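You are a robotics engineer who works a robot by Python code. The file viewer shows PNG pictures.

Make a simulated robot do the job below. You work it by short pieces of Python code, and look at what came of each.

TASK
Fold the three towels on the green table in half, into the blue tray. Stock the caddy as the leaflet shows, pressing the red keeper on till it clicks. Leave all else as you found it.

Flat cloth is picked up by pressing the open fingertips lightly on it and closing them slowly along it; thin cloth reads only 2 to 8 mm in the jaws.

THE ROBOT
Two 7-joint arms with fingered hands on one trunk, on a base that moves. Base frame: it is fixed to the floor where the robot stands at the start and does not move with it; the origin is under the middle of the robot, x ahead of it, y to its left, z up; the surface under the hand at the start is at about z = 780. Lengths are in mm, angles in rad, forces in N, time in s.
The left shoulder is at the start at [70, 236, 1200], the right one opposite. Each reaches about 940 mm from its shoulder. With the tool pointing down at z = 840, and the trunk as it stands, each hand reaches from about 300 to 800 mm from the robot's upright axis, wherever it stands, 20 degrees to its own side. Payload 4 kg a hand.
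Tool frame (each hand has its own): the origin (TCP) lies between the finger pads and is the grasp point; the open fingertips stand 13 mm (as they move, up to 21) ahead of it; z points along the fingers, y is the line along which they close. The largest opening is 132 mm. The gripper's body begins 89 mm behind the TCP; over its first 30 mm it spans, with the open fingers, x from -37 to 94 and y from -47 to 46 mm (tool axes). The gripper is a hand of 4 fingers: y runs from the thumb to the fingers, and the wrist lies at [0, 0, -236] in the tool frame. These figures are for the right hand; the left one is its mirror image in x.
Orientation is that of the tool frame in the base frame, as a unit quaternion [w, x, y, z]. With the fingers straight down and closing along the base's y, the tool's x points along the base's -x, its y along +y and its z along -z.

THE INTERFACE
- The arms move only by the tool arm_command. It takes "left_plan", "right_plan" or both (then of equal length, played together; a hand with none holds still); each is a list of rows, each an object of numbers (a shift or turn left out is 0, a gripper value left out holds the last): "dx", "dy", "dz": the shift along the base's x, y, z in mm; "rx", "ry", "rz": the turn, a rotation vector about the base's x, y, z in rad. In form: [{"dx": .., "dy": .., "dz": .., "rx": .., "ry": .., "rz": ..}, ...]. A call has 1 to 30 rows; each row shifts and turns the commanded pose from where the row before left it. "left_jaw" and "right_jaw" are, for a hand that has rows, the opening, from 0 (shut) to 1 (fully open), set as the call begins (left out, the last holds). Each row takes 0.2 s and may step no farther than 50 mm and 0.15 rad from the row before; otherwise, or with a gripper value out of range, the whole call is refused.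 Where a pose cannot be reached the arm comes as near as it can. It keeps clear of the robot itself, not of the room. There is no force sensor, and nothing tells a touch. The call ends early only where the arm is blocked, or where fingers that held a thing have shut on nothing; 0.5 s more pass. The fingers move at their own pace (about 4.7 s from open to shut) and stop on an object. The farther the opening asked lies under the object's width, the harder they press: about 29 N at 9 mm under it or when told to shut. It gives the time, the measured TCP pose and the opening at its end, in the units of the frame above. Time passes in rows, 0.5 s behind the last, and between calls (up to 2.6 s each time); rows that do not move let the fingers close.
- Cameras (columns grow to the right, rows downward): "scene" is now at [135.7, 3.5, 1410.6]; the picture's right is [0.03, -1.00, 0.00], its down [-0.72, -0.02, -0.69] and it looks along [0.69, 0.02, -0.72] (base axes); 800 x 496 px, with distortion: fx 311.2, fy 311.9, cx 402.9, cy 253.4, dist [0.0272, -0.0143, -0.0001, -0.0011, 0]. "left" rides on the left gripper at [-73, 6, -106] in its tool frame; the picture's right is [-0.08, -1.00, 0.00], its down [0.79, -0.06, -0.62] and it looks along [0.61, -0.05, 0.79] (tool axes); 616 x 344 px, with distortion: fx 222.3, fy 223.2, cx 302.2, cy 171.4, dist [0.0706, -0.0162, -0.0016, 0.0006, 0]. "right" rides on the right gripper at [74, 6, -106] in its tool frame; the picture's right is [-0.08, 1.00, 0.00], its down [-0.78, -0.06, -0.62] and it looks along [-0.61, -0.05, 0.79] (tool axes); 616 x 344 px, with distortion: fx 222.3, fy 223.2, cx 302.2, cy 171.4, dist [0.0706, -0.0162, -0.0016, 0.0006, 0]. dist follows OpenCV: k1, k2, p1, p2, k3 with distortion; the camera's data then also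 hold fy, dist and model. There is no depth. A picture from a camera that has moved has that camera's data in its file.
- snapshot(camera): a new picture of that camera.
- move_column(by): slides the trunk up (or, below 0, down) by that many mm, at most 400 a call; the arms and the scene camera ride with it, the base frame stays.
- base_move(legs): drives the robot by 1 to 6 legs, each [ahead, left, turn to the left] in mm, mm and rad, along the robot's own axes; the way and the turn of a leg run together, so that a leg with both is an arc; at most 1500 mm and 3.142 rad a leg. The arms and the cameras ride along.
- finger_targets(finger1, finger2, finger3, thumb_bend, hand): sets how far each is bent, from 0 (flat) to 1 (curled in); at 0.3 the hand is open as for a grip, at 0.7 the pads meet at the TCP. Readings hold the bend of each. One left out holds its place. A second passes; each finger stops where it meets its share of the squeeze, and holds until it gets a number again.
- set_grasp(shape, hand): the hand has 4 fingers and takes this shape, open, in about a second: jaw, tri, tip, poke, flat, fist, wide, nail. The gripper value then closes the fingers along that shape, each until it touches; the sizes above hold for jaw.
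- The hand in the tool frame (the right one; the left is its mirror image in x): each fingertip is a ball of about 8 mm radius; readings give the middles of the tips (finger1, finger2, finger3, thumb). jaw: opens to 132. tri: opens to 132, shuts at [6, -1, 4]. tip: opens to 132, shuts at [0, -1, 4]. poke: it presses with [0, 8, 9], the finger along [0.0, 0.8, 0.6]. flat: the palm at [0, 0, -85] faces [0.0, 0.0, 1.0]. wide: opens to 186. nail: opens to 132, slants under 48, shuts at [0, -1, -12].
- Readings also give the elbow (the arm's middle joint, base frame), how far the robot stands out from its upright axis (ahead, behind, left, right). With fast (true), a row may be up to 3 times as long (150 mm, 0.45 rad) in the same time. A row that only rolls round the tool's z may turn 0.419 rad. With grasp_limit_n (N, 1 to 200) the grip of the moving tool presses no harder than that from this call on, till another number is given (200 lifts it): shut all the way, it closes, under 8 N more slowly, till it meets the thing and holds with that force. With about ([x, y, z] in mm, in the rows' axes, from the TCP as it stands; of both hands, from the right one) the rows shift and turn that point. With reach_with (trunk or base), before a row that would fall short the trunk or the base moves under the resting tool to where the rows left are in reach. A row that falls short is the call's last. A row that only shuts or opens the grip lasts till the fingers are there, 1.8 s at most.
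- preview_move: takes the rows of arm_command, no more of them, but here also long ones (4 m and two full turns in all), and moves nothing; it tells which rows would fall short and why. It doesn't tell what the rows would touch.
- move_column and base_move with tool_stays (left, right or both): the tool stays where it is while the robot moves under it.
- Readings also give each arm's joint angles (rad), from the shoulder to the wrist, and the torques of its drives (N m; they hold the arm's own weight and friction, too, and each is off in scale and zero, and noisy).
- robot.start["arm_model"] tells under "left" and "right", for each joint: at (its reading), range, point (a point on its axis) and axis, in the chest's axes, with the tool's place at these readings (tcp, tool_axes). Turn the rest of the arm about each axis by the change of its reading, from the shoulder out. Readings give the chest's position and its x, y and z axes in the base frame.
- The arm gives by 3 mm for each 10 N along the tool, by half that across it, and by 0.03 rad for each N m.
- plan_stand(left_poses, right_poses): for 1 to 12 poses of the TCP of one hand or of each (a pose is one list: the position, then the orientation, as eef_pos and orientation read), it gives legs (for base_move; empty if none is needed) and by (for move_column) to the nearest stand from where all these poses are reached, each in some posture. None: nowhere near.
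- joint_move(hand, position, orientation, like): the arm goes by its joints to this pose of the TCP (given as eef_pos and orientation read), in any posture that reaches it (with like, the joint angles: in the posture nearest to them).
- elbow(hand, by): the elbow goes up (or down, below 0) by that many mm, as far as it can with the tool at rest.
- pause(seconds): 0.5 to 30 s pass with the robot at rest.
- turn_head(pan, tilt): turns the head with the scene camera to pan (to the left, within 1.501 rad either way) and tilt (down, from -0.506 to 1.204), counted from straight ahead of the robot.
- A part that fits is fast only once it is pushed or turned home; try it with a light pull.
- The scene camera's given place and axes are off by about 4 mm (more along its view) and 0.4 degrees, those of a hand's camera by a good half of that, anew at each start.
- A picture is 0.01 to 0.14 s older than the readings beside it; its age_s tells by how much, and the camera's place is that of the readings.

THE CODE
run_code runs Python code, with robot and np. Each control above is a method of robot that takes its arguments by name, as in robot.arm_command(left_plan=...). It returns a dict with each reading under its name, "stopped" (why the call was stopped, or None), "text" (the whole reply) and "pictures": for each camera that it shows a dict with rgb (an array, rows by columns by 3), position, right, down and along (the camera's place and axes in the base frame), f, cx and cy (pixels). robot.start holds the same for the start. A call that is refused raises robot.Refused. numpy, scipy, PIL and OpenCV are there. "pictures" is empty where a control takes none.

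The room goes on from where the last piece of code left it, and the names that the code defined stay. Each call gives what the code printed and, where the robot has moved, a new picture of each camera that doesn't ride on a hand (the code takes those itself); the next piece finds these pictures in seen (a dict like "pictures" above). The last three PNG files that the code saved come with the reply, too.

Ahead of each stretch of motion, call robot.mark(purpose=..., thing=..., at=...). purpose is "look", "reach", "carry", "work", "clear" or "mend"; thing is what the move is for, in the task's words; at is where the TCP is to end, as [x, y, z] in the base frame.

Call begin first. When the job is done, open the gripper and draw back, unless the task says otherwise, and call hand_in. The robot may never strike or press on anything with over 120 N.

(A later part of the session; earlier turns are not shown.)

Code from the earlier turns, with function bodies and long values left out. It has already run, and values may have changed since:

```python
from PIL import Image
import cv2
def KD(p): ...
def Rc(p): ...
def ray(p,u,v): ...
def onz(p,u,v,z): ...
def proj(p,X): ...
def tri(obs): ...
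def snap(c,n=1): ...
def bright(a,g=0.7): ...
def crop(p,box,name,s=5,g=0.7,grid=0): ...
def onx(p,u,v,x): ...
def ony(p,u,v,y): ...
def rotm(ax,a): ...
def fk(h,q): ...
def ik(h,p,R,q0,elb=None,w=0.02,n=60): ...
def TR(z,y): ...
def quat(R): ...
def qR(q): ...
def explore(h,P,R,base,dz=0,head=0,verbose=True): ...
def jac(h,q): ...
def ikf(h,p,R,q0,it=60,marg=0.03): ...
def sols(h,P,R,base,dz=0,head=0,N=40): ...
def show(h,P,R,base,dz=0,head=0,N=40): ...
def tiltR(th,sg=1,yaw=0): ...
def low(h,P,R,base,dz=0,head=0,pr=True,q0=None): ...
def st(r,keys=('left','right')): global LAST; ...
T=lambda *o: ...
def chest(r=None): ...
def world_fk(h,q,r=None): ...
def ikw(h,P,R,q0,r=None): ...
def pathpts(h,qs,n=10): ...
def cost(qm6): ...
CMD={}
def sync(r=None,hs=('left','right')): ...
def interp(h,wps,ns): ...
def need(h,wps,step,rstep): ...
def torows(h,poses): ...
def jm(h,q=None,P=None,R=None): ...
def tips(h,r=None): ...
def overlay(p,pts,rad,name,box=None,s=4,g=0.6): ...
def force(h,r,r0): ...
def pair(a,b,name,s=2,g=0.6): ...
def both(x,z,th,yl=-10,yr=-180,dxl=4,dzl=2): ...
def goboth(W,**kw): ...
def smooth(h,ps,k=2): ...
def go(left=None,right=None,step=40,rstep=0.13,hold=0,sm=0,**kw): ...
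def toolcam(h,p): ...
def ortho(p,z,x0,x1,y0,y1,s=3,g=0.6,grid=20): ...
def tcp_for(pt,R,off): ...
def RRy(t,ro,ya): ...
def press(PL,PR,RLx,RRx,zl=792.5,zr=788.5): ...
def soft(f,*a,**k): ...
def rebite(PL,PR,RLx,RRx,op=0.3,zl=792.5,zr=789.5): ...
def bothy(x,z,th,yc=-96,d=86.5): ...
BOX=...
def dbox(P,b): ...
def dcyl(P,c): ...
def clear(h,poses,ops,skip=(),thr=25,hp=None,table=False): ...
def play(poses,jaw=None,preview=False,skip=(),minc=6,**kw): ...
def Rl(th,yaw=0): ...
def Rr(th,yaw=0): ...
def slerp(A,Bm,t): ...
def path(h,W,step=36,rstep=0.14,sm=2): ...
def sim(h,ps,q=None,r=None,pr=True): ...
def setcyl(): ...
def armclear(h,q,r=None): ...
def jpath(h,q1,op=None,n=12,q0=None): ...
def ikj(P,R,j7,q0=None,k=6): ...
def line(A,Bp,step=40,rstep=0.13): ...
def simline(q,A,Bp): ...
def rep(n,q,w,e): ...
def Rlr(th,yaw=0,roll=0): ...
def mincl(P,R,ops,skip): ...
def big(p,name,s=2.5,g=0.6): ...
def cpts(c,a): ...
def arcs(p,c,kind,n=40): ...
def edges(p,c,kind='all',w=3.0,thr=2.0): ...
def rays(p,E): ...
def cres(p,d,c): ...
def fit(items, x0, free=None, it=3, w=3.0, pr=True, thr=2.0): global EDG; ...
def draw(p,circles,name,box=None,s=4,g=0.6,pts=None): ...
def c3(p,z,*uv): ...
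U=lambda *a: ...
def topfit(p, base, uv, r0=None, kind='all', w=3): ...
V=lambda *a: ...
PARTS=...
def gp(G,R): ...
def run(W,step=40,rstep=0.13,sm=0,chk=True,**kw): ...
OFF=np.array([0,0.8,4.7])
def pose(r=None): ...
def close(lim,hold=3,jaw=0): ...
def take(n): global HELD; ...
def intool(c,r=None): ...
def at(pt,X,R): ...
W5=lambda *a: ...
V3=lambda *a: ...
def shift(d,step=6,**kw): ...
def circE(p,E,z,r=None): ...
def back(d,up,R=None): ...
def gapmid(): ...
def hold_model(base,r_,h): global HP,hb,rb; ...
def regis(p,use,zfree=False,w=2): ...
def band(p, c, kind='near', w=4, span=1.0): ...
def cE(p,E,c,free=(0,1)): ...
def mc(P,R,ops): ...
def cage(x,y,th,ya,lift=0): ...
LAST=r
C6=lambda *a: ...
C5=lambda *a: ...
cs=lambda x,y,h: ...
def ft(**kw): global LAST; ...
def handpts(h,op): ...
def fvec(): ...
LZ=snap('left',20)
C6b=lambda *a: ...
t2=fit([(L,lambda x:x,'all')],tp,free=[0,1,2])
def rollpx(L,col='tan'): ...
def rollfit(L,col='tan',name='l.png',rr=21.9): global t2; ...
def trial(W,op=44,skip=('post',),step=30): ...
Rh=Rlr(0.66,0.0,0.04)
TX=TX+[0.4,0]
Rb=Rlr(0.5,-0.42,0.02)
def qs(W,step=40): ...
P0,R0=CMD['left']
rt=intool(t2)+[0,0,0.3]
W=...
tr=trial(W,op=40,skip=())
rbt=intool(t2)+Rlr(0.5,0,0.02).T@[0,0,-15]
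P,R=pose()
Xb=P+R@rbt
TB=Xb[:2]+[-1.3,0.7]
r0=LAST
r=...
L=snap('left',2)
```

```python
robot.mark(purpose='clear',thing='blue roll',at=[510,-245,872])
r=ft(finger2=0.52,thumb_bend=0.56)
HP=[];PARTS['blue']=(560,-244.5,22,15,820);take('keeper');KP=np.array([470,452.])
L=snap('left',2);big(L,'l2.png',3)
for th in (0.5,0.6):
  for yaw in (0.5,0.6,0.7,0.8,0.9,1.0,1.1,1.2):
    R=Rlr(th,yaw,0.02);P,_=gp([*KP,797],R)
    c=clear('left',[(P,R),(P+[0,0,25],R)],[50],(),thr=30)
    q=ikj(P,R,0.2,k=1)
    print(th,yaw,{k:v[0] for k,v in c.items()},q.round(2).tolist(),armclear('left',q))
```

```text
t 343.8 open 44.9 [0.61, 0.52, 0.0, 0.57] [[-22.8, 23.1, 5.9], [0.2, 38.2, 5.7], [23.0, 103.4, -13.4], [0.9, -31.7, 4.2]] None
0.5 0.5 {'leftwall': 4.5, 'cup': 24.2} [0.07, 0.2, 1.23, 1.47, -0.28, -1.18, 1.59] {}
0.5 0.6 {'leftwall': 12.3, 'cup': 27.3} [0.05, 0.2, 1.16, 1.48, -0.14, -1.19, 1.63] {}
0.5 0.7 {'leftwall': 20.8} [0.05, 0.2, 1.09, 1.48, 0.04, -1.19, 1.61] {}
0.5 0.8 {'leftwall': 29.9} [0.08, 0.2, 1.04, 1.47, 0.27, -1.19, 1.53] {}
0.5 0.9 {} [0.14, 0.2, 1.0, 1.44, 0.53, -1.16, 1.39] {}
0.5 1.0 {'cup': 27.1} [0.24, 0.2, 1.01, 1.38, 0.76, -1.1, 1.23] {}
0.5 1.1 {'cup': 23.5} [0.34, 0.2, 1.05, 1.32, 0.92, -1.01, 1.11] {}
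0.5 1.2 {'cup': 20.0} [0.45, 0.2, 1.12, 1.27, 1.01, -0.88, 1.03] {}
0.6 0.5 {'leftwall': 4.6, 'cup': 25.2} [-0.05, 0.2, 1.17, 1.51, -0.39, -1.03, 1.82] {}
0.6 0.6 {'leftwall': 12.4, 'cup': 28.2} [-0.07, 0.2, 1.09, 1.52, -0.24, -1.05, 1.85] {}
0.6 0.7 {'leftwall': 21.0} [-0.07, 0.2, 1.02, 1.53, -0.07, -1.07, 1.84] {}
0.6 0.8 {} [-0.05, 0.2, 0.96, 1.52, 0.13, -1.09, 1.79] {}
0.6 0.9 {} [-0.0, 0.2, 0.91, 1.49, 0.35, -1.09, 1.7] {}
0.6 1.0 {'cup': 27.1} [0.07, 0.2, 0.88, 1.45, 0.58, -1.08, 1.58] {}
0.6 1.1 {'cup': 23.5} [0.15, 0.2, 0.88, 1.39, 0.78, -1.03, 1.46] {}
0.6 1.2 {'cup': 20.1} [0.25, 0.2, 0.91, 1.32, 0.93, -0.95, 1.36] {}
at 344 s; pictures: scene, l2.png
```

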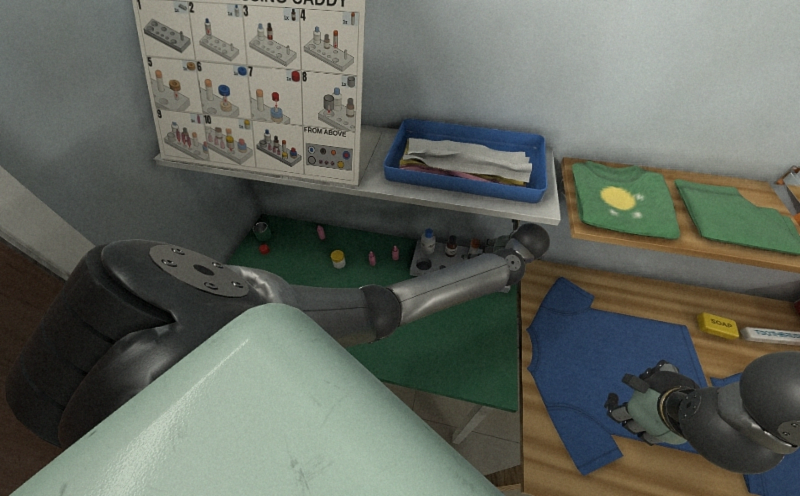

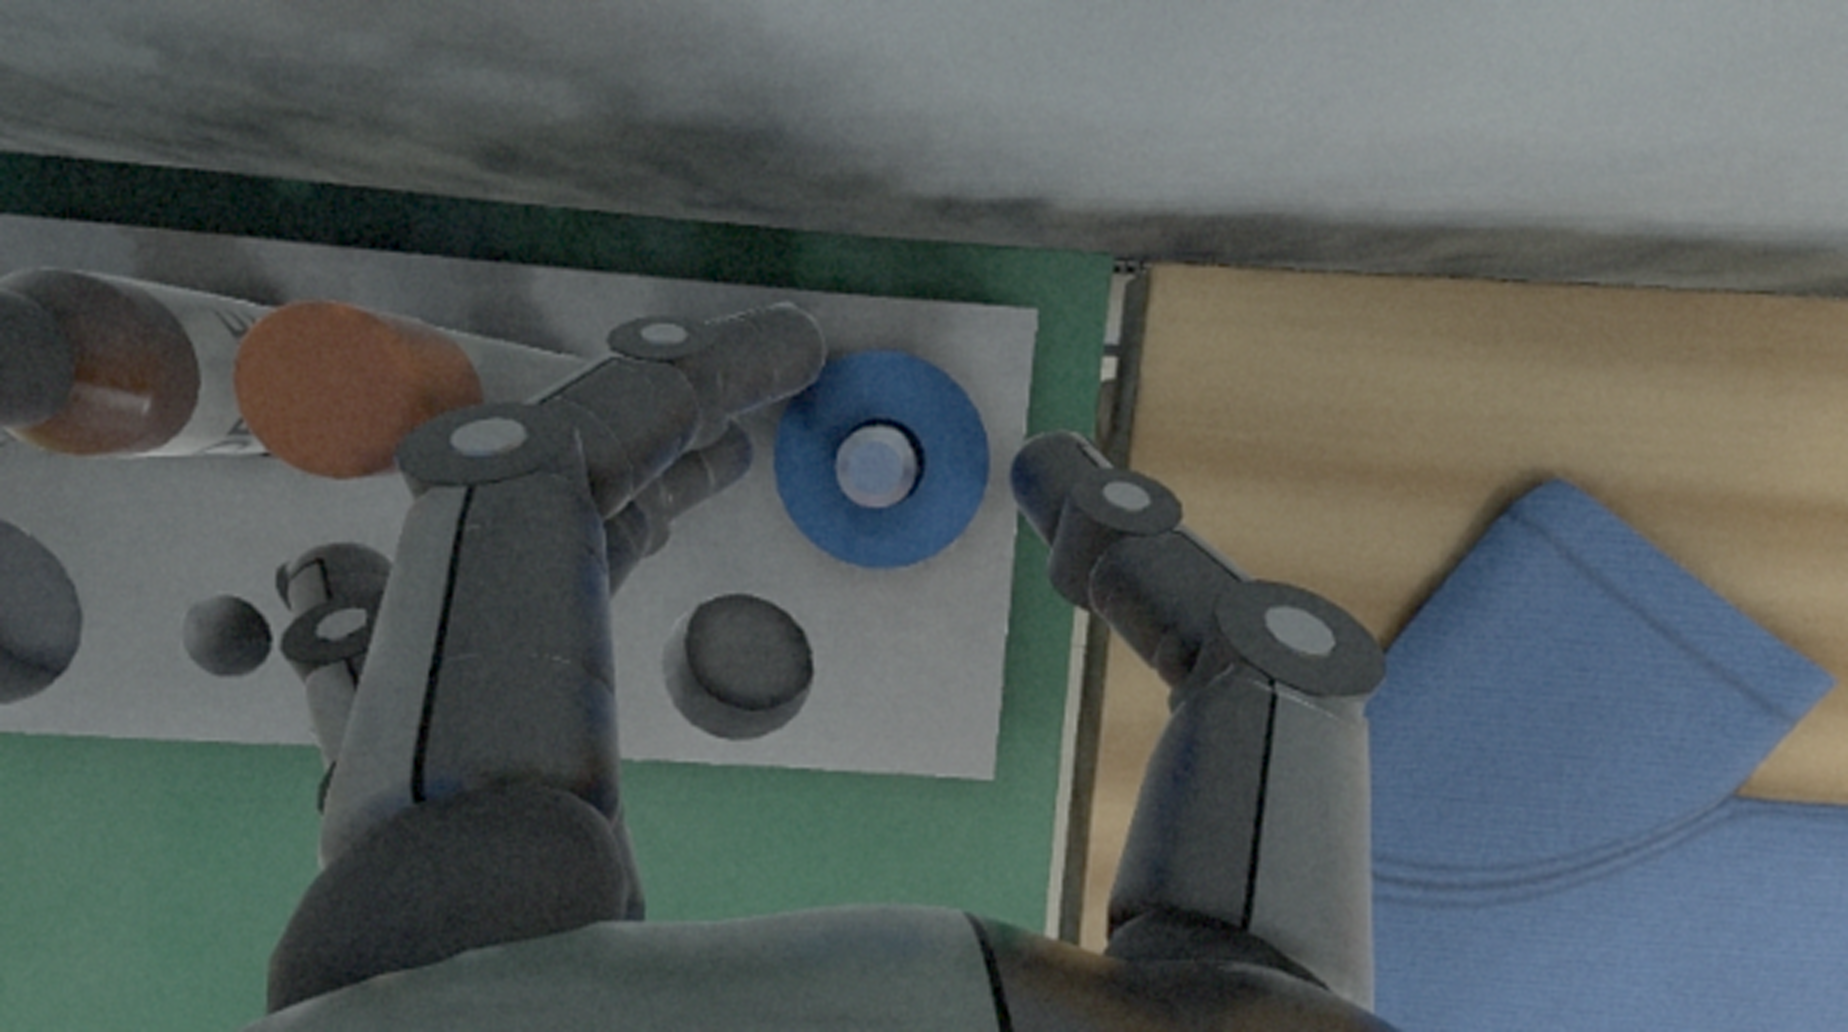

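```python
Rk=Rlr(0.66,0.8,0.02);P0,R0=CMD['left'];fk=np.array([np.cos(.8),np.sin(.8),0])
W0=[(P0+[-2,0,14],Rlr(0.59,0,0.03)),(P0+[-45,0,28],Rlr(0.62,0,0.03))]
W1=[gp([440,-170,870],Rlr(0.64,0.05,0.02)),gp([405,0,865],Rlr(0.66,0.35,0.02)),gp([395,200,855],Rlr(0.66,0.7,0.02)),gp([410,370,842],Rk),gp(np.r_[KP,822]-8*fk,Rk)]
def qs(W,step=40):
    q=np.array(LAST['left_joint angles'])
    for P,R in path('left',W,step,0.13,0):
        q,e=ikw('left',P,R,q);print(P.round(),q.round(2).tolist(),round(e,1),world_fk('left',q)[2][3].round(),armclear('left',q))
qs(W0+W1,48)
print(trial(W0+W1,op=52,skip=()))
```

```text
Traceback (most recent call last):
  File "code191", line 7, in qs
    q,e=ikw('left',P,R,q);print(P.round(),q.round(2).tolist(),round(e,1),world_fk('left',q)[2][3].round(),armclear('left',q))
        ~~~^^^^^^^^^^^^^^
  File "code18", line 4, in ikw
    c,C=chest(r);return ikf(h,C.T@(np.array(P,float)-c),C.T@R,q0,100)
                        ~~~^^^^^^^^^^^^^^^^^^^^^^^^^^^^^^^^^^^^^^^^^^
  File "code8", line 9, in ikf
    P,RR,pts,J=jac(h,q)
               ~~~^^^^^
  File "code8", line 3, in jac
    P,R,pts,axs=fk(h,q)
                ~~^^^^^
TypeError: 'numpy.ndarray' object is not callable
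at 344 s; pictures: none, as the robot has not moved
```

```python
import linecache,ast
fdir=fk
def restore(name):
    best=None
    for i in range(1,400):
        src=''.join(linecache.getlines('code%d'%i))
        if 'def %s('%name in src:
            for n in ast.parse(src).body:
                if isinstance(n,ast.FunctionDef) and n.name==name: best=(i,ast.get_source_segment(src,n))
    print(best[0],best[1]);exec(best[1],globals())
restore('fk')
qs(W0+W1,48)
print(trial(W0+W1,op=52,skip=()))
```

```text
6 def fk(h,q):
    m=MOD[h];R=np.eye(3);t=np.zeros(3);pts=[];axs=[]
    for i in range(7):
        pts.append(R@m['pt'][i]+t);axs.append(R@m['ax'][i])
        Ri=rotm(m['ax'][i],q[i]-m['at'][i]); ti=m['pt'][i]-Ri@m['pt'][i]
        t=R@ti+t;R=R@Ri
    return R@m['tcp']+t,R@m['R'],np.array(pts),np.array(axs)
[ 555. -249.  855.] [0.53, 0.14, -0.67, 1.27, 0.46, -1.34, 2.19] 0.0 [ 211.   27. 1045.] {'shelf': 23, 'shelf2': 21, 'br3': 26, 'br4': 10, 'bw4': 39}
[ 512. -249.  869.] [0.51, 0.23, -0.84, 1.44, 0.58, -1.44, 2.23] 0.0 [ 213.   55. 1042.] {'shelf': 21, 'shelf2': 23, 'br4': 39}
[ 487. -223.  870.] [0.48, 0.33, -0.92, 1.58, 0.66, -1.5, 2.26] 0.0 [ 216.   89. 1042.] {'shelf': 36}
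[ 462. -197.  872.] [0.47, 0.43, -1.03, 1.71, 0.73, -1.56, 2.31] 0.0 [ 222.  123. 1048.] {}
[ 437. -171.  874.] [0.49, 0.54, -1.15, 1.82, 0.79, -1.61, 2.4] 0.1 [ 233.  154. 1062.] {}
[ 429. -129.  872.] [0.51, 0.65, -1.23, 1.9, 0.84, -1.65, 2.49] 0.0 [ 242.  185. 1078.] {}
[420. -86. 871.] [0.52, 0.75, -1.3, 1.97, 0.88, -1.68, 2.58] 0.0 [ 247.  215. 1096.] {}
[411. -44. 870.] [0.51, 0.84, -1.36, 2.04, 0.9, -1.69, 2.67] 0.0 [ 247.  243. 1114.] {}
[403.  -2. 869.] [0.5, 0.94, -1.4, 2.09, 0.93, -1.7, 2.75] 0.0 [ 244.  270. 1131.] {}
[401.  38. 867.] [0.43, 1.0, -1.36, 2.11, 1.01, -1.68, 2.73] 0.1 [ 233.  292. 1141.] {}
[399.  78. 865.] [0.34, 1.05, -1.3, 2.12, 1.11, -1.66, 2.67] 0.1 [ 219.  311. 1148.] {}
[397. 118. 863.] [0.23, 1.08, -1.2, 2.11, 1.27, -1.65, 2.55] 0.0 [ 204.  326. 1150.] {}
[395. 158. 861.] [0.07, 1.08, -1.04, 2.09, 1.44, -1.63, 2.38] 0.2 [ 183.  338. 1146.] {'post': 36}
[393. 197. 859.] [-0.23, 0.98, -0.64, 2.08, 1.44, -1.57, 2.22] 0.1 [ 130.  349. 1123.] {'post': 25}
[397. 240. 855.] [-0.44, 0.56, -0.07, 2.06, 1.27, -1.37, 1.84] 0.0 [  19.  298. 1051.] {'handle': 40}
[401. 282. 852.] [-0.43, 0.26, 0.28, 2.04, 0.92, -1.26, 1.76] 0.0 [ -33.  230. 1016.] {}
[405. 325. 849.] [-0.37, 0.12, 0.52, 2.0, 0.64, -1.22, 1.77] 0.0 [ -41.  189. 1002.] {}
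[409. 367. 846.] [-0.29, 0.06, 0.72, 1.93, 0.44, -1.19, 1.77] 0.1 [-28. 164. 994.] {}
[436. 405. 836.] [-0.18, 0.09, 0.85, 1.79, 0.29, -1.14, 1.76] 0.1 [ 10. 159. 989.] {}
[463. 444. 826.] [-0.09, 0.16, 0.94, 1.63, 0.19, -1.09, 1.76] 0.1 [ 49. 168. 992.] {}
({'shelf': 19, 'shelf2': 18, 'br4': 10, 'handle': 23}, {'post': 13.8, 'br4': 14.0, 'tube': 17.9, 'blue': 9.5}, np.float64(0.03), [-0.09, 0.16, 0.94, 1.63, 0.19, -1.09, 1.76])
at 344 s; pictures: none, as the robot has not moved
```

```python
for ys in ((-0.25,-0.2,0.2,0.7),(-0.1,0,0.35,0.8),(-0.3,-0.35,0.1,0.6)):
    W1=[gp([450,-170,870],Rlr(0.6,ys[0],0.02)),gp([425,0,865],Rlr(0.6,ys[1],0.02)),gp([405,200,855],Rlr(0.62,ys[2],0.02)),gp([410,360,842],Rlr(0.66,ys[3],0.02)),gp(np.r_[KP,822]-8*fdir,Rk)]
    print(ys,trial(W0+W1,op=52,skip=(),step=45))
    if ys[0]==-0.25:qs(W0+W1,48)
qa=np.array([0.49,0.54,-1.15,1.82,0.79,-1.61,2.4]);qb=ikj(*gp([410,370,860],Rk),0.12,k=1);print(qb.round(2))
jpath('left',qb,52,q0=qa)
```

```text
(-0.25, -0.2, 0.2, 0.7) ({'shelf': 19, 'shelf2': 18, 'br4': 10}, {'post': 13.8, 'br4': 14.0, 'tube': 17.9, 'blue': 9.5}, np.float64(0.19), [-0.13, 0.19, 0.91, 1.63, 0.13, -1.1, 1.88])
[ 555. -249.  855.] [0.53, 0.14, -0.67, 1.27, 0.46, -1.34, 2.19] 0.0 [ 211.   27. 1045.] {'shelf': 23, 'shelf2': 21, 'br3': 26, 'br4': 10, 'bw4': 39}
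[ 512. -249.  869.] [0.51, 0.23, -0.84, 1.44, 0.58, -1.44, 2.23] 0.0 [ 213.   55. 1042.] {'shelf': 21, 'shelf2': 23, 'br4': 39}
[ 490. -223.  870.] [0.41, 0.31, -0.79, 1.62, 0.56, -1.44, 2.16] 0.1 [ 197.   95. 1030.] {'shelf': 31}
[ 469. -196.  872.] [0.29, 0.36, -0.71, 1.77, 0.51, -1.43, 2.09] 0.1 [ 172.  130. 1019.] {'shelf': 43}
[ 447. -170.  874.] [0.14, 0.38, -0.59, 1.9, 0.45, -1.4, 2.0] 0.2 [ 137.  158. 1009.] {}
[ 441. -128.  873.] [0.01, 0.4, -0.47, 1.99, 0.42, -1.38, 1.95] 0.2 [ 106.  183. 1006.] {}
[435. -85. 871.] [-0.12, 0.36, -0.31, 2.06, 0.36, -1.34, 1.89] 0.2 [  65.  197. 1002.] {}
[428. -43. 870.] [-0.25, 0.26, -0.11, 2.12, 0.25, -1.3, 1.8] 0.2 [ 15. 191. 997.] {}
[422.  -0. 869.] [-0.32, 0.08, 0.13, 2.17, 0.07, -1.27, 1.71] 0.0 [-36. 157. 993.] {}
[418.  39. 867.] [-0.36, 0.03, 0.23, 2.19, 0.04, -1.25, 1.71] 0.1 [-56. 150. 996.] {}
[414.  79. 865.] [-0.38, -0.04, 0.36, 2.2, -0.02, -1.23, 1.71] 0.1 [-71. 134. 998.] {}
[410. 119. 863.] [-0.37, -0.12, 0.49, 2.2, -0.1, -1.21, 1.71] 0.1 [-80. 115. 998.] {}
[406. 159. 861.] [-0.34, -0.17, 0.63, 2.2, -0.19, -1.19, 1.73] 0.1 [-81.  97. 998.] {}
[402. 199. 859.] [-0.3, -0.21, 0.77, 2.18, -0.27, -1.18, 1.76] 0.0 [-74.  83. 996.] {}
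[404. 238. 856.] [-0.32, -0.16, 0.77, 2.14, -0.15, -1.17, 1.78] 0.0 [-71. 101. 995.] {}
[405. 278. 852.] [-0.32, -0.1, 0.78, 2.09, -0.03, -1.17, 1.8] 0.0 [-64. 119. 994.] {}
[407. 318. 849.] [-0.32, -0.04, 0.78, 2.04, 0.08, -1.16, 1.83] 0.0 [-54. 138. 994.] {}
[408. 357. 846.] [-0.31, 0.02, 0.79, 1.97, 0.19, -1.16, 1.86] 0.0 [-41. 156. 994.] {}
[427. 386. 839.] [-0.25, 0.07, 0.84, 1.86, 0.15, -1.15, 1.87] 0.0 [-14. 162. 992.] {}
[445. 415. 832.] [-0.19, 0.13, 0.88, 1.75, 0.14, -1.12, 1.87] 0.0 [ 13. 172. 992.] {}
[463. 444. 826.] [-0.13, 0.19, 0.91, 1.63, 0.13, -1.1, 1.88] 0.0 [ 40. 184. 996.] {}
(-0.1, 0, 0.35, 0.8) ({'shelf': 19, 'shelf2': 18, 'br4': 10}, {'post': 13.8, 'br4': 14.0, 'tube': 17.9, 'blue': 9.5}, np.float64(0.32), [-0.15, 0.2, 0.9, 1.63, 0.11, -1.1, 1.91])
(-0.3, -0.35, 0.1, 0.6) ({'shelf': 19, 'shelf2': 18, 'br4': 10}, {'post': 13.8, 'br4': 14.0, 'tube': 17.9, 'blue': 9.5}, np.float64(0.03), [-0.07, 0.15, 0.95, 1.63, 0.2, -1.09, 1.74])
[-0.3  0.1  0.7  2.   0.4 -1.2  1.9]
0.0 [ 437. -168.  871.] elb [ 233.  155. 1061.] {} {}
0.08 [ 449. -172.  883.] elb [ 216.  153. 1049.] {} {}
0.17 [ 463. -166.  894.] elb [ 199.  152. 1038.] {} {'shelf': 39}
0.25 [ 479. -150.  900.] elb [ 180.  153. 1027.] {'shelf': 23.9} {'shelf': 20}
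0.33 [ 495. -124.  904.] elb [ 160.  154. 1018.] {'shelf': 7.7} {'shelf': 4}
0.42 [509. -88. 903.] elb [ 140.  157. 1010.] {'shelf': -4.0, 'salinen': 39.6} {'shelf': -8}
0.5 [519. -42. 899.] elb [ 118.  160. 1003.] {'shelf': -8.4, 'saline': 36.3, 'salinen': 31.2} {'shelf': -12}
0.58 [524.  12. 891.] elb [ 95. 164. 998.] {'shelf': -4.8, 'vCn': 37.7, 'saline': 24.7, 'salinen': 17.3} {'shelf': -9}
0.67 [521.  74. 882.] elb [ 70. 169. 995.] {'shelf': 3.9, 'leaflet': 37.3, 'vBn': 28.0, 'vCn': 39.5} {'shelf': 0, 'leaflet': 33}
0.75 [509. 142. 873.] elb [ 45. 174. 993.] {'shelf': 15.9, 'leaflet': 36.6, 'vBn': 38.0, 'jar': 33.6} {'shelf': 12, 'leaflet': 32}
0.83 [486. 215. 865.] elb [ 19. 179. 994.] {'shelf': 31.1, 'jar': 30.9} {'shelf': 27}
0.92 [453. 291. 861.] elb [ -7. 184. 996.] {} {}
1.0 [409. 367. 864.] elb [ -35.  189. 1001.] {} {}
at 344 s; pictures: none, as the robot has not moved
```

```python
ys=(-0.1,0,0.35,0.8)
W1=[gp([450,-170,870],Rlr(0.6,ys[0],0.02)),gp([425,0,865],Rlr(0.6,ys[1],0.02)),gp([405,200,855],Rlr(0.62,ys[2],0.02)),gp([410,360,842],Rlr(0.66,ys[3],0.02)),gp(np.r_[KP,824]-12*fdir,Rk)]
r=run(W0,step=[10,24],minc=2,skip=('blue',))
robot.mark(purpose='reach',thing='red keeper',at=gp([*KP,797],Rk)[0].round().tolist())
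r=run(W1,step=[42,46,46,44,32],sm=1,minc=8)
print(r['left_bend'],r['left_fingertips'],r['left_elbow'] if 'left_elbow' in r else '')
L=snap('left',4);LK=L;big(L,'l2.png',3)
```

```text
arm {'shelf': 19, 'shelf2': 18, 'br3': 24, 'br4': 10} mg 0.53 [0.51, 0.23, -0.84, 1.44, 0.58, -1.44, 2.23]
  clearance left {'post': (10.2, 0, [0.0, 30.0, 5.0]), 'tan': (11.5, 0, [0.0, 30.0, 5.0]), 'br4': (14.0, 5, [0.0, 0.0, -236.0])}
t 345.1 [512.5, -249.8, 868.4] err [ 0.5 -0.7 -0.1] [-0.002, -0.002, -0.002] open 44.9 q [0.52, 0.23, -0.85, 1.45, 0.6, -1.44, 2.22] chest 1330.7
t 349.6 [460.7, 440.0, 827.5] err [ 0.4 -0.7 -0.2] [-0.003, 0.001, 0.0] open 44.9 q [-0.17, 0.2, 0.89, 1.66, 0.09, -1.11, 1.95] chest 1331.6
[0.61, 0.52, 0.0, 0.57] [[-22.8, 23.1, 5.9], [-0.4, 37.9, 5.6], [23.0, 103.4, -13.4], [-0.3, -33.1, 4.1]] [30.0, 192.7, 998.0]
at 350 s; pictures: scene, l2.png
```

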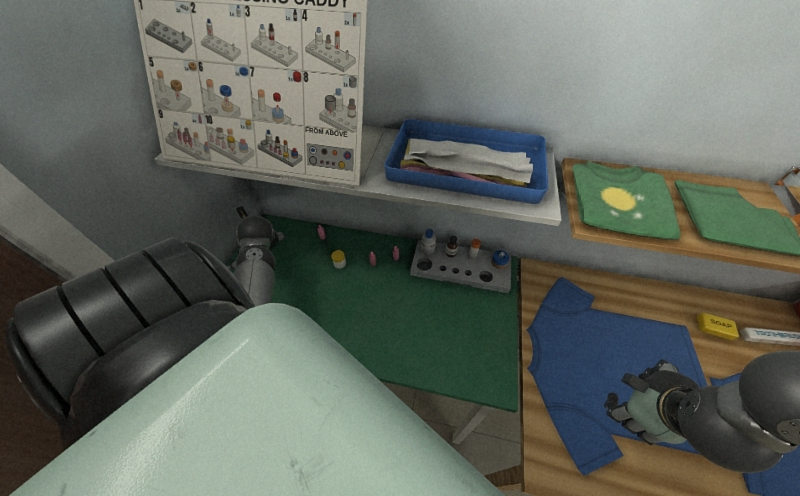

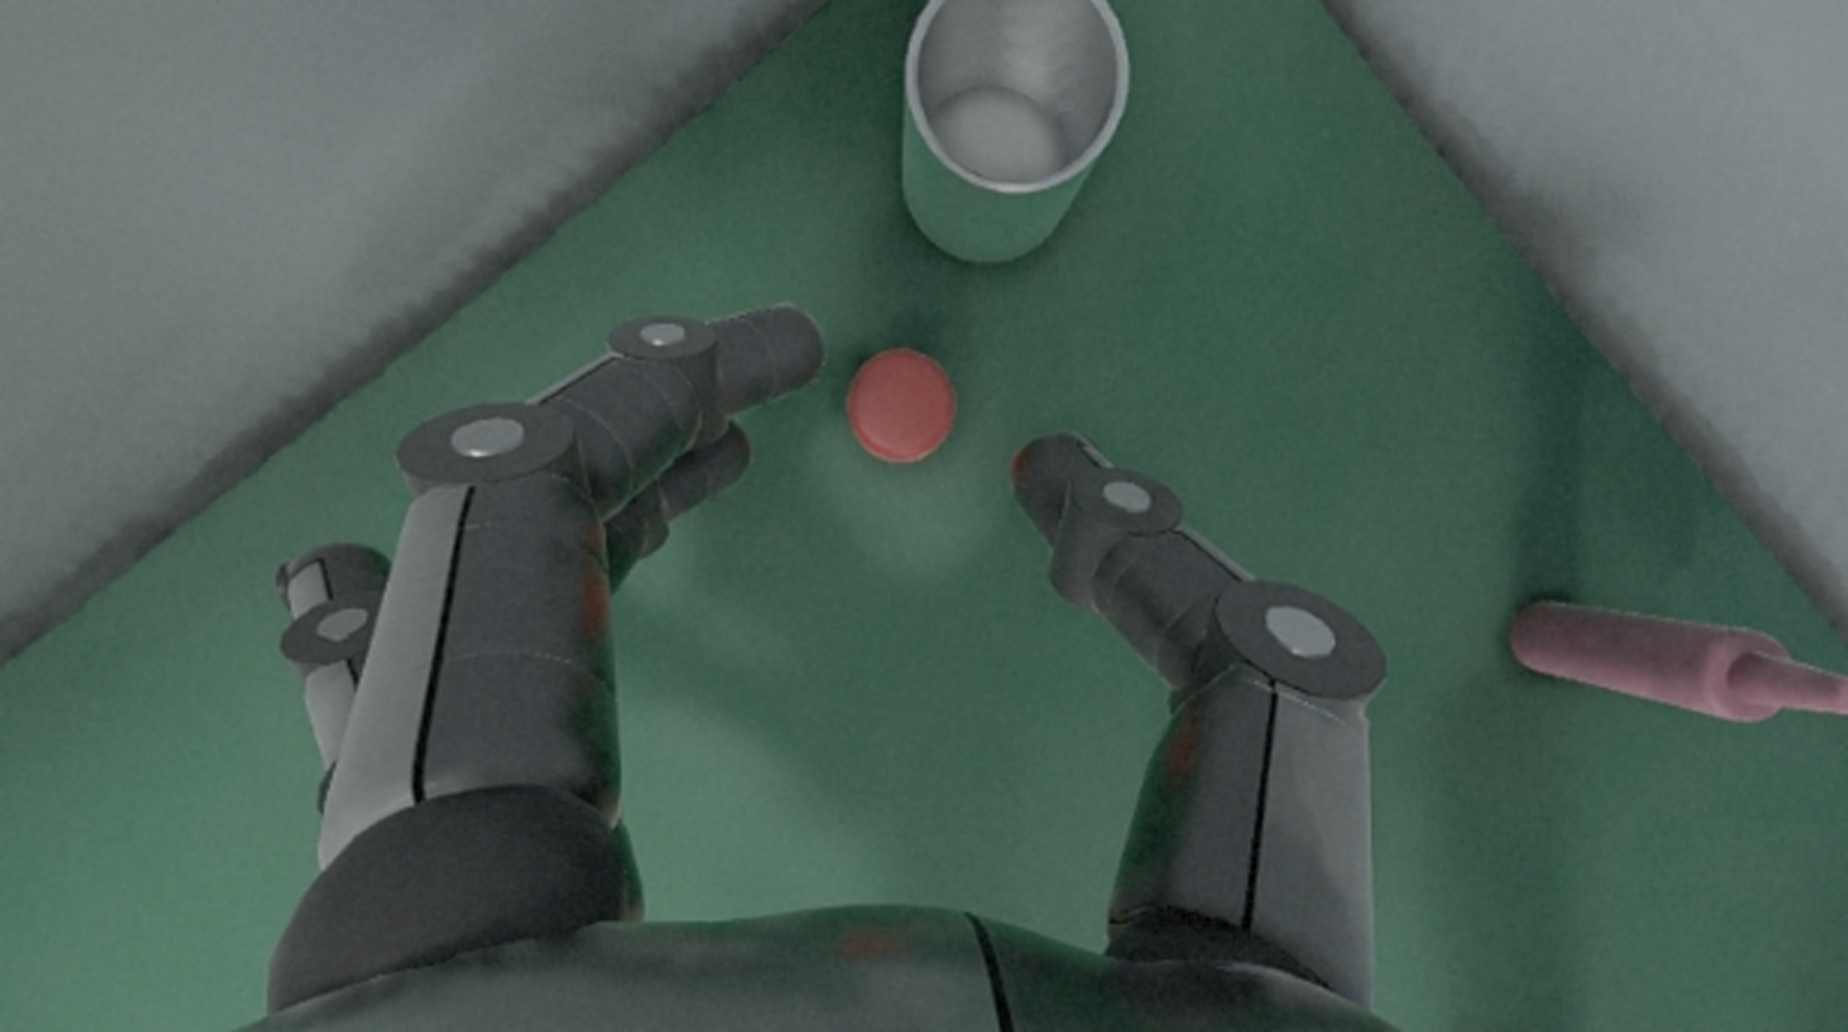

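```python
k0=c3(LK,798,*V3((848,405),(902,349),(956,405),(902,463)));k1=fit([(LK,lambda x:x,'all')],k0,free=[0,1,3])
cands=[]
for n,v in list(globals().items()):
    if isinstance(v,dict) and 'rgb' in v and 'position' in v:
        try:
            u=proj(v,np.array([k1[0],k1[1],790.]));H_,W_=v['rgb'].shape[:2];d=np.array([k1[0],k1[1],790])-np.array(v['position'])
            if 8<u[0]<W_-8 and 8<u[1]<H_-8 and d@np.array(v['along'])>0:
                px=v['rgb'][int(u[1])-2:int(u[1])+3,int(u[0])-2:int(u[0])+3].reshape(-1,3).mean(0)
                if px[0]>1.5*px[1]:cands.append((round(np.linalg.norm(d)),n,u.round(),W_,np.round(v['position'])))
        except Exception as e: pass
cands.sort(key=lambda a:a[0]);print(*cands,sep='\n')
ims=[]
for d,n,u,W_,_ in cands[:8]:
    v=globals()[n];a=cv2.getRectSubPix(v['rgb'],(50,50),(float(u[0]),float(u[1])));ims.append(cv2.resize(bright(a,0.6),(450,450),interpolation=cv2.INTER_CUBIC))
while len(ims)<8:ims.append(np.zeros_like(ims[0]))
Image.fromarray(np.vstack([np.hstack(ims[:4]),np.hstack(ims[4:])])).save('k.png')
```

```text
[471.7, 454.1, 798.0, 13.2] n 40 med 0.18
(169, 'LK', array([300., 136.]), 616, array([453., 437., 957.]))
(169, 'L', array([300., 136.]), 616, array([453., 437., 957.]))
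(203, 'LY', array([ 27., 200.]), 616, array([470., 304., 926.]))
(208, 'LZ', array([ 42., 199.]), 616, array([470., 304., 934.]))
(562, 'L12', array([298., 238.]), 616, array([ 284.,   -4., 1056.]))
(613, 'R10', array([264., 282.]), 616, array([ 287.,  -82., 1024.]))
(837, 'S0', array([201., 334.]), 800, array([ 136.,    4., 1411.]))
(847, 'S1', array([340., 477.]), 800, array([ 133.,   55., 1456.]))
(870, 'S2', array([255., 268.]), 800, array([  45.,   13., 1407.]))
(1021, 'p', array([279., 310.]), 800, array([  46.,   14., 1607.]))
(1021, 'S3', array([279., 310.]), 800, array([  46.,   14., 1607.]))
(1022, 'S5', array([547., 303.]), 800, array([ -20.,   77., 1603.]))
(1050, 'S14', array([265., 248.]), 800, array([ -28.,  -92., 1534.]))
(1050, 'SQ', array([265., 249.]), 800, array([ -28.,  -91., 1535.]))
(1050, 'S20', array([265., 249.]), 800, array([ -27.,  -94., 1534.]))
(1050, 'S', array([265., 249.]), 800, array([ -28.,  -92., 1535.]))
(1091, 'S10', array([222., 293.]), 800, array([ -19.,  -83., 1602.]))
(1092, 'S7', array([222., 293.]), 800, array([ -18.,  -85., 1604.]))
(1092, 'S8', array([222., 293.]), 800, array([ -19.,  -85., 1603.]))
(1092, 'S9', array([222., 293.]), 800, array([ -19.,  -86., 1602.]))
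(1092, 'Sa', array([222., 293.]), 800, array([ -20.,  -84., 1603.]))
(1093, 'pS', array([222., 294.]), 800, array([ -19.,  -85., 1604.]))
(1093, 'St', array([222., 294.]), 800, array([ -19.,  -85., 1604.]))
(1093, 'S12', array([222., 293.]), 800, array([ -20.,  -85., 1604.]))
(1094, 'S6', array([222., 293.]), 800, array([ -21.,  -87., 1603.]))
at 350 s; pictures: k.png
```

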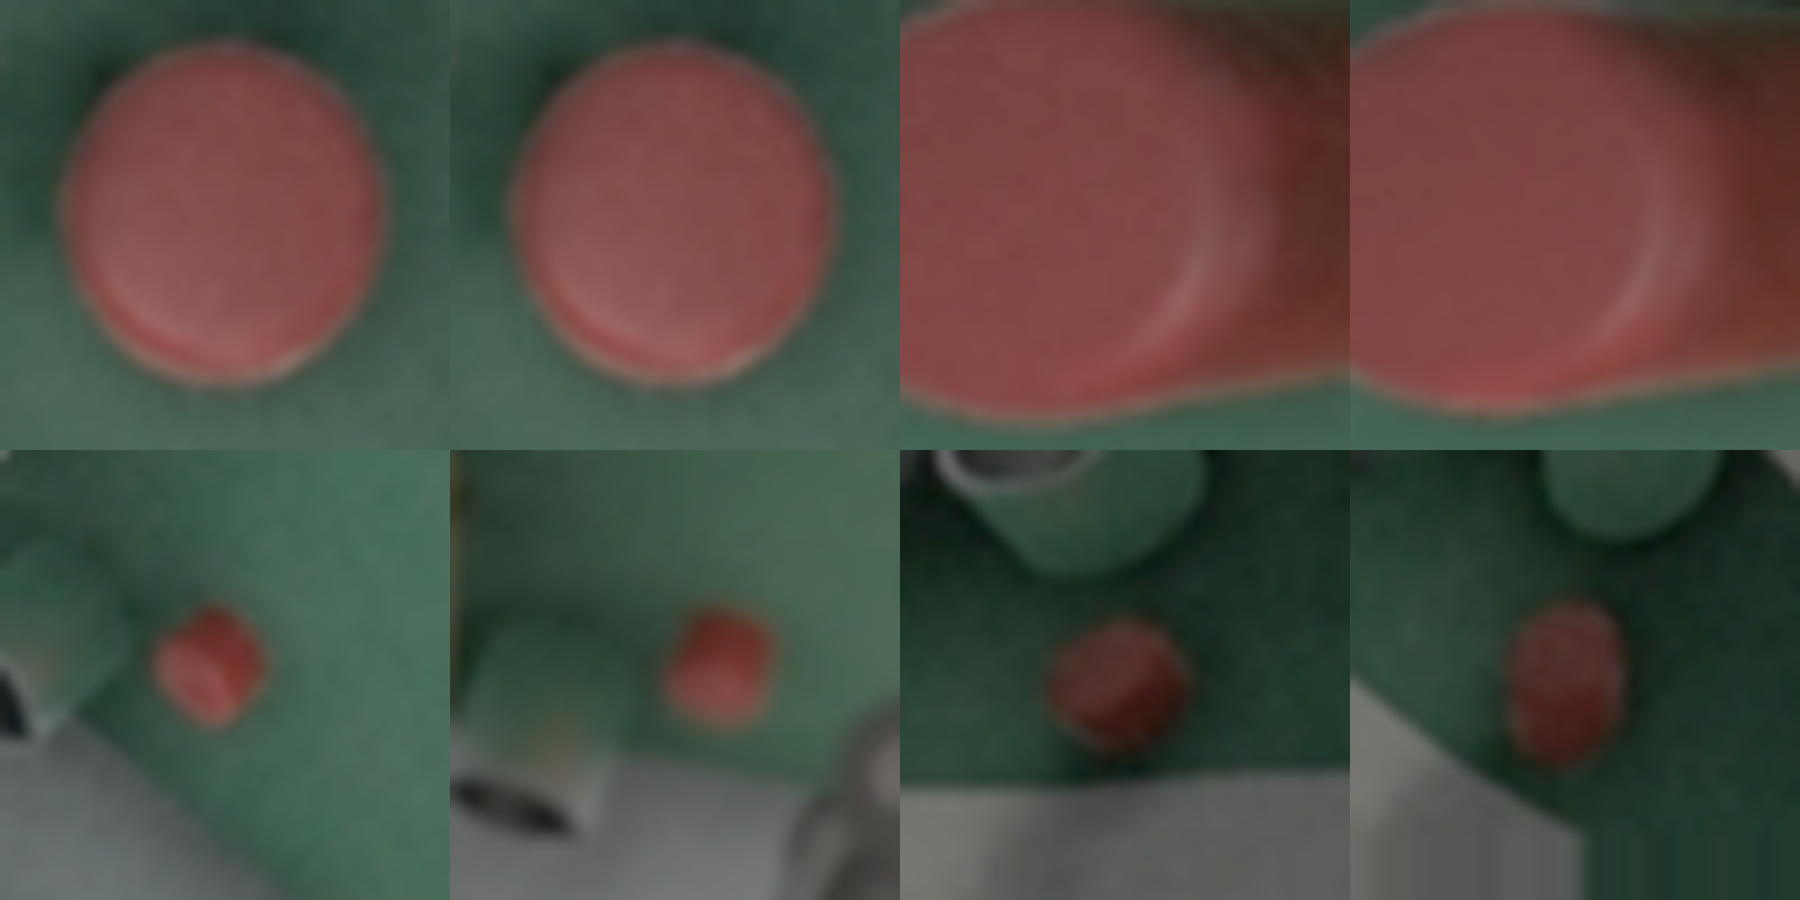

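```python
kb=fit([(LZ,lambda x:x,'near')],[471.7,454.1,780,13],free=[0,1],w=5)
kt=fit([(LZ,lambda x:np.r_[kb[:2],x[0],x[1]],'far')],[799,12],free=[0],w=5)
draw(LZ,[kb,np.r_[kb[:2],kt]],'k.png',box=(0,150,110,250),s=10)
cb=fit([(LK,lambda x:x,'near')],[530.8,481.2,780,22],free=[0,1,3],w=4)
ct=fit([(LK,lambda x:np.r_[cb[:2],x[0],x[1]],'near')],[825,22],free=[0],w=6)
draw(LK,[cb,np.r_[cb[:2],ct],k1],'k2.png',box=(250,0,420,170),s=6)
for u in [(5,662),(400,355),(820,5)]:print(onz(LK,*V3(u)[0],780).round(1))
```

```text
[473.2, 452.5, 780.0, 13.0] n 20 med 0.06
[797.1, 12.0] n 20 med 0.12
[531.1, 486.7, 780.0, 23.6] n 20 med 0.26
[814.5, 22.0] n 20 med 0.21
[269.2 546.8 780. ]
[385.8 545.8 780. ]
[523.2 545.1 780. ]
at 350 s; pictures: k.png, k2.png
```

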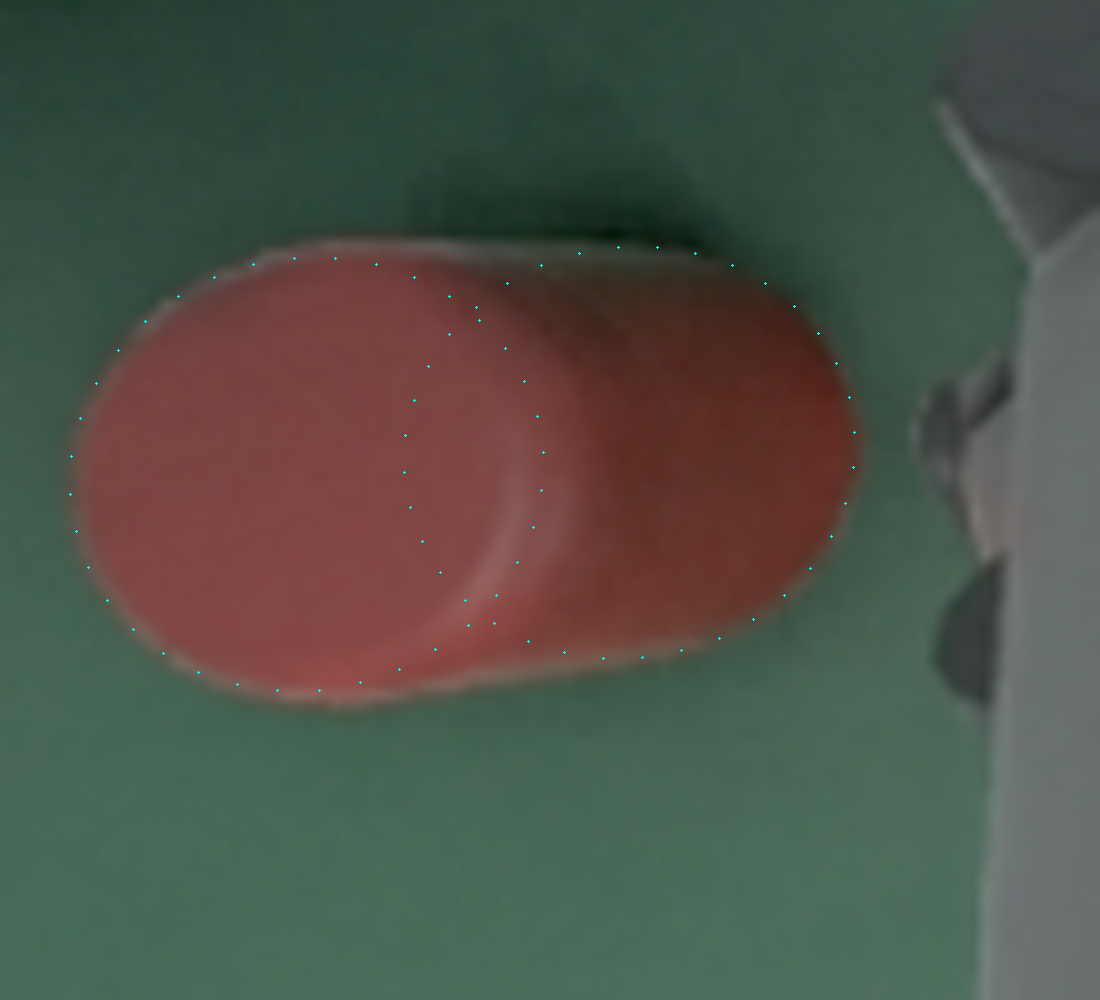

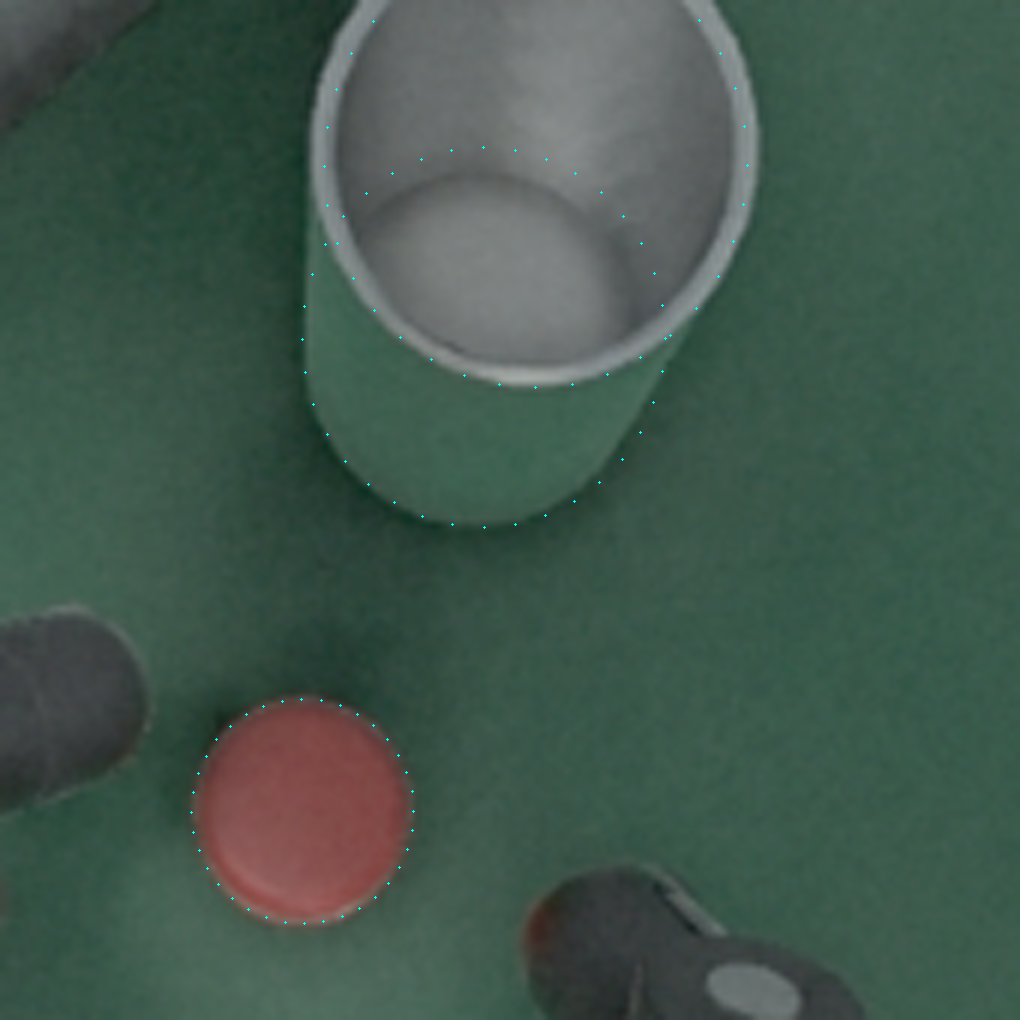

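```python
BOX['leftwall']=([170,544,0],[900,900,2500]);PARTS['cup']=(530.2,485,22.5,38);setcyl()
k1=fit([(LK,lambda x:x,'all')],np.r_[k1[:2],795,13.4],free=[0,1,3])
TIPC=np.array([2.85,0,8.4])
Pk,_=at(TIPC+[0,2.5,0],[k1[0],k1[1],790.5],Rk);print(Pk,Pk+Rk@OFF)
r0=LAST
r=run([(Pk+[-0.3,0.3,14],Rk),(Pk+[-0.3,0.3,0],Rk)],step=[12,5],minc=5)
print(force('left',r,r0).round(1),tips('left').round(1))
def keepfit(L,name='l.png',z=None):
    global t2
    e=rollpx(L,'red') if 0 else None
    a=L['rgb'].astype(float);m=(a[...,0]>1.35*a[...,1])&(a[...,0]>1.35*a[...,2])&(a[...,0]>20);m[:110]=0;m[200:]=0;m[:,:255]=0;m[:,345:]=0
    n,lab,st_,ce=cv2.connectedComponentsWithStats(m.astype(np.uint8));k=1+st_[1:,4].argmax()
    X=onz(L,*ce[k],gapmid()[2]+0.5)
    t2=fit([(L,lambda x:x,'all')],np.r_[X,k1[3]],free=[0,1,2],w=3)
    print('intool',intool(t2).round(1),'px',proj(L,t2[:3]).round(2),'gapmid',gapmid().round(1))
    draw(L,[t2],name,box=(200,80,400,220),s=7,pts=proj(L,tips('left')))
L=snap('left',3);keepfit(L)
```

```text
[472.1, 454.4, 795.0, 13.4] n 40 med 0.19
[472.  450.5 798.8] [473.3 453.1 795.1]
t 351.1 [472.2, 450.8, 799.8] err [0.5 0.  1. ] [-0.002, -0.002, 0.003] open 44.9 q [-0.14, 0.22, 0.89, 1.53, 0.09, -1.02, 1.95] chest 1331.6
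[-2.3  0.   3.3] [[470.7 482.3 809.5]
 [447.5 479.9 796.3]
 [379.5 503.7 798.1]
 [497.1 430.5 796.8]]
[472.6, 454.6, 792.0, 13.4] n 40 med 0.07
intool [2.4 2.2 8.1] px [298.  153.8] gapmid [473.6 453.5 796.1]
at 351 s; pictures: scene, l.png
```

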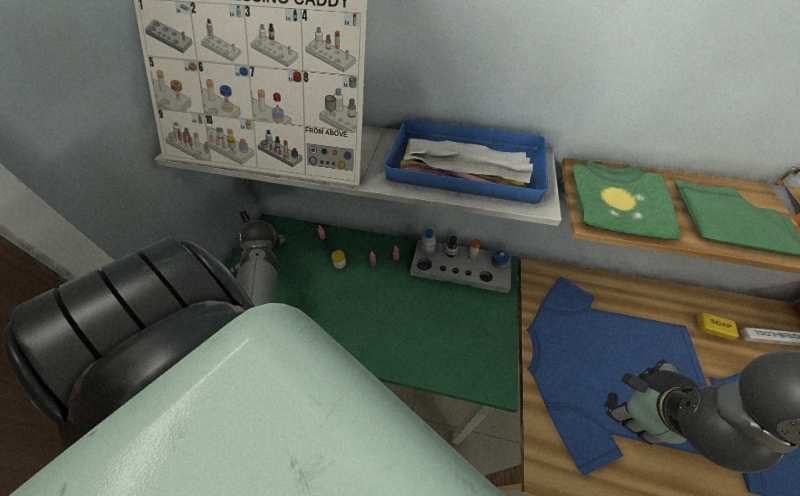

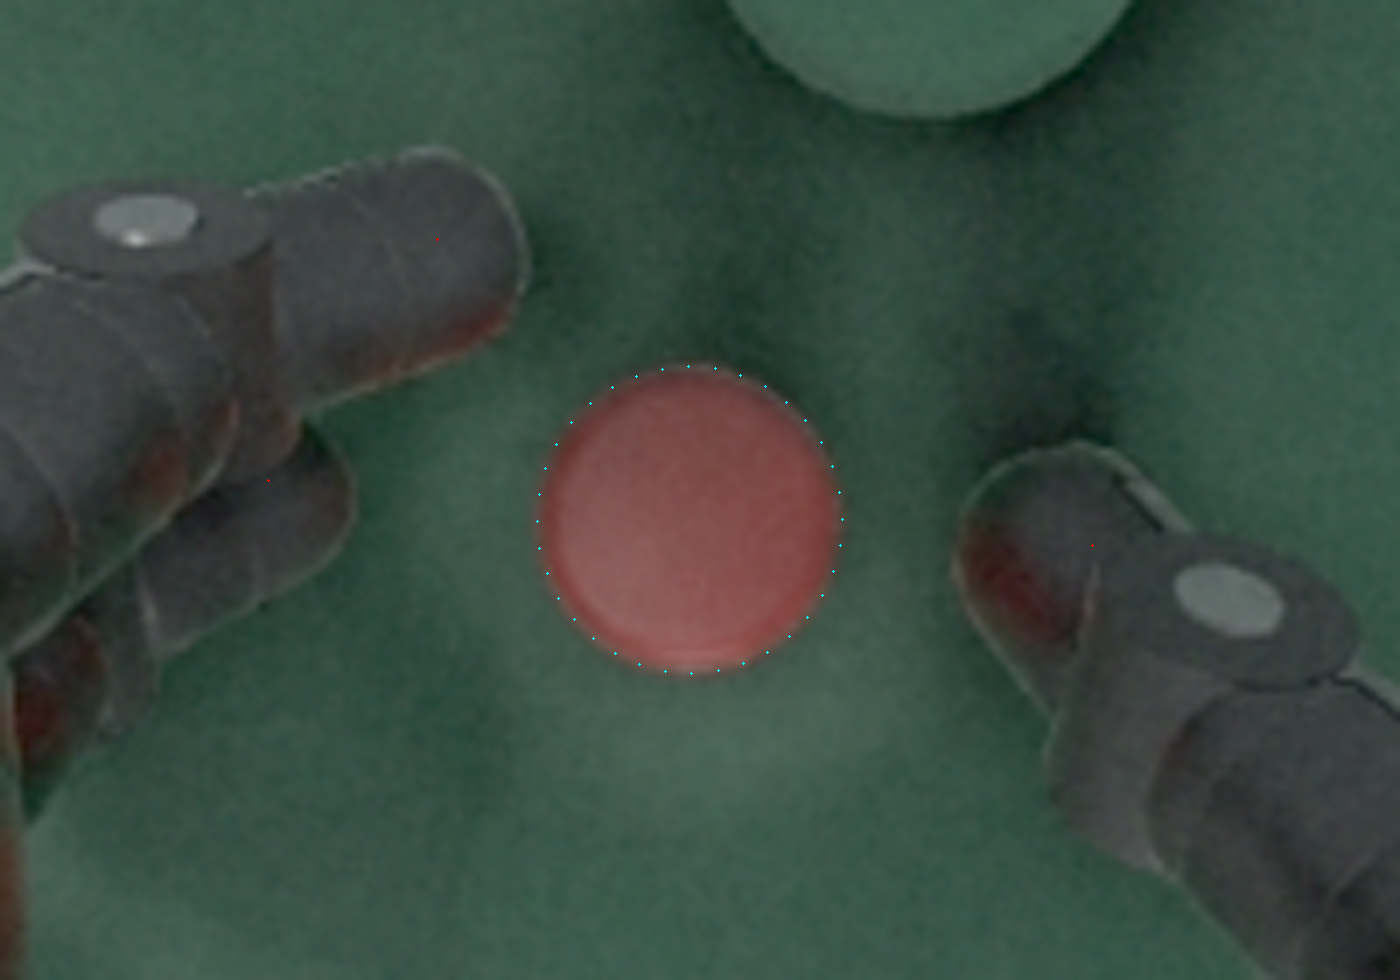

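```python
k1[3]=13.1
r=shift([0,0,1.1],minc=5)
r=ft(finger2=0.67,thumb_bend=0.655)
L=snap('left',2);keepfit(L)
```

```text
t 351.8 [472.1, 450.3, 799.6] err [ 0.4 -0.5 -0.3] [-0.003, 0.003, 0.001] open 46.4 q [-0.13, 0.22, 0.89, 1.53, 0.09, -1.03, 1.95] chest 1331.5
t 353.1 open 43.3 [0.61, 0.56, 0.0, 0.59] [[-22.8, 23.1, 5.9], [0.1, 31.0, 7.0], [23.0, 103.4, -13.4], [0.1, -30.7, 5.3]] None
[472.3, 454.5, 795.5, 13.1] n 40 med 0.08
intool [0.8 2.9 6.2] px [297.3 153.1] gapmid [473.7 452.9 797.1]
at 353 s; pictures: scene, l.png
```

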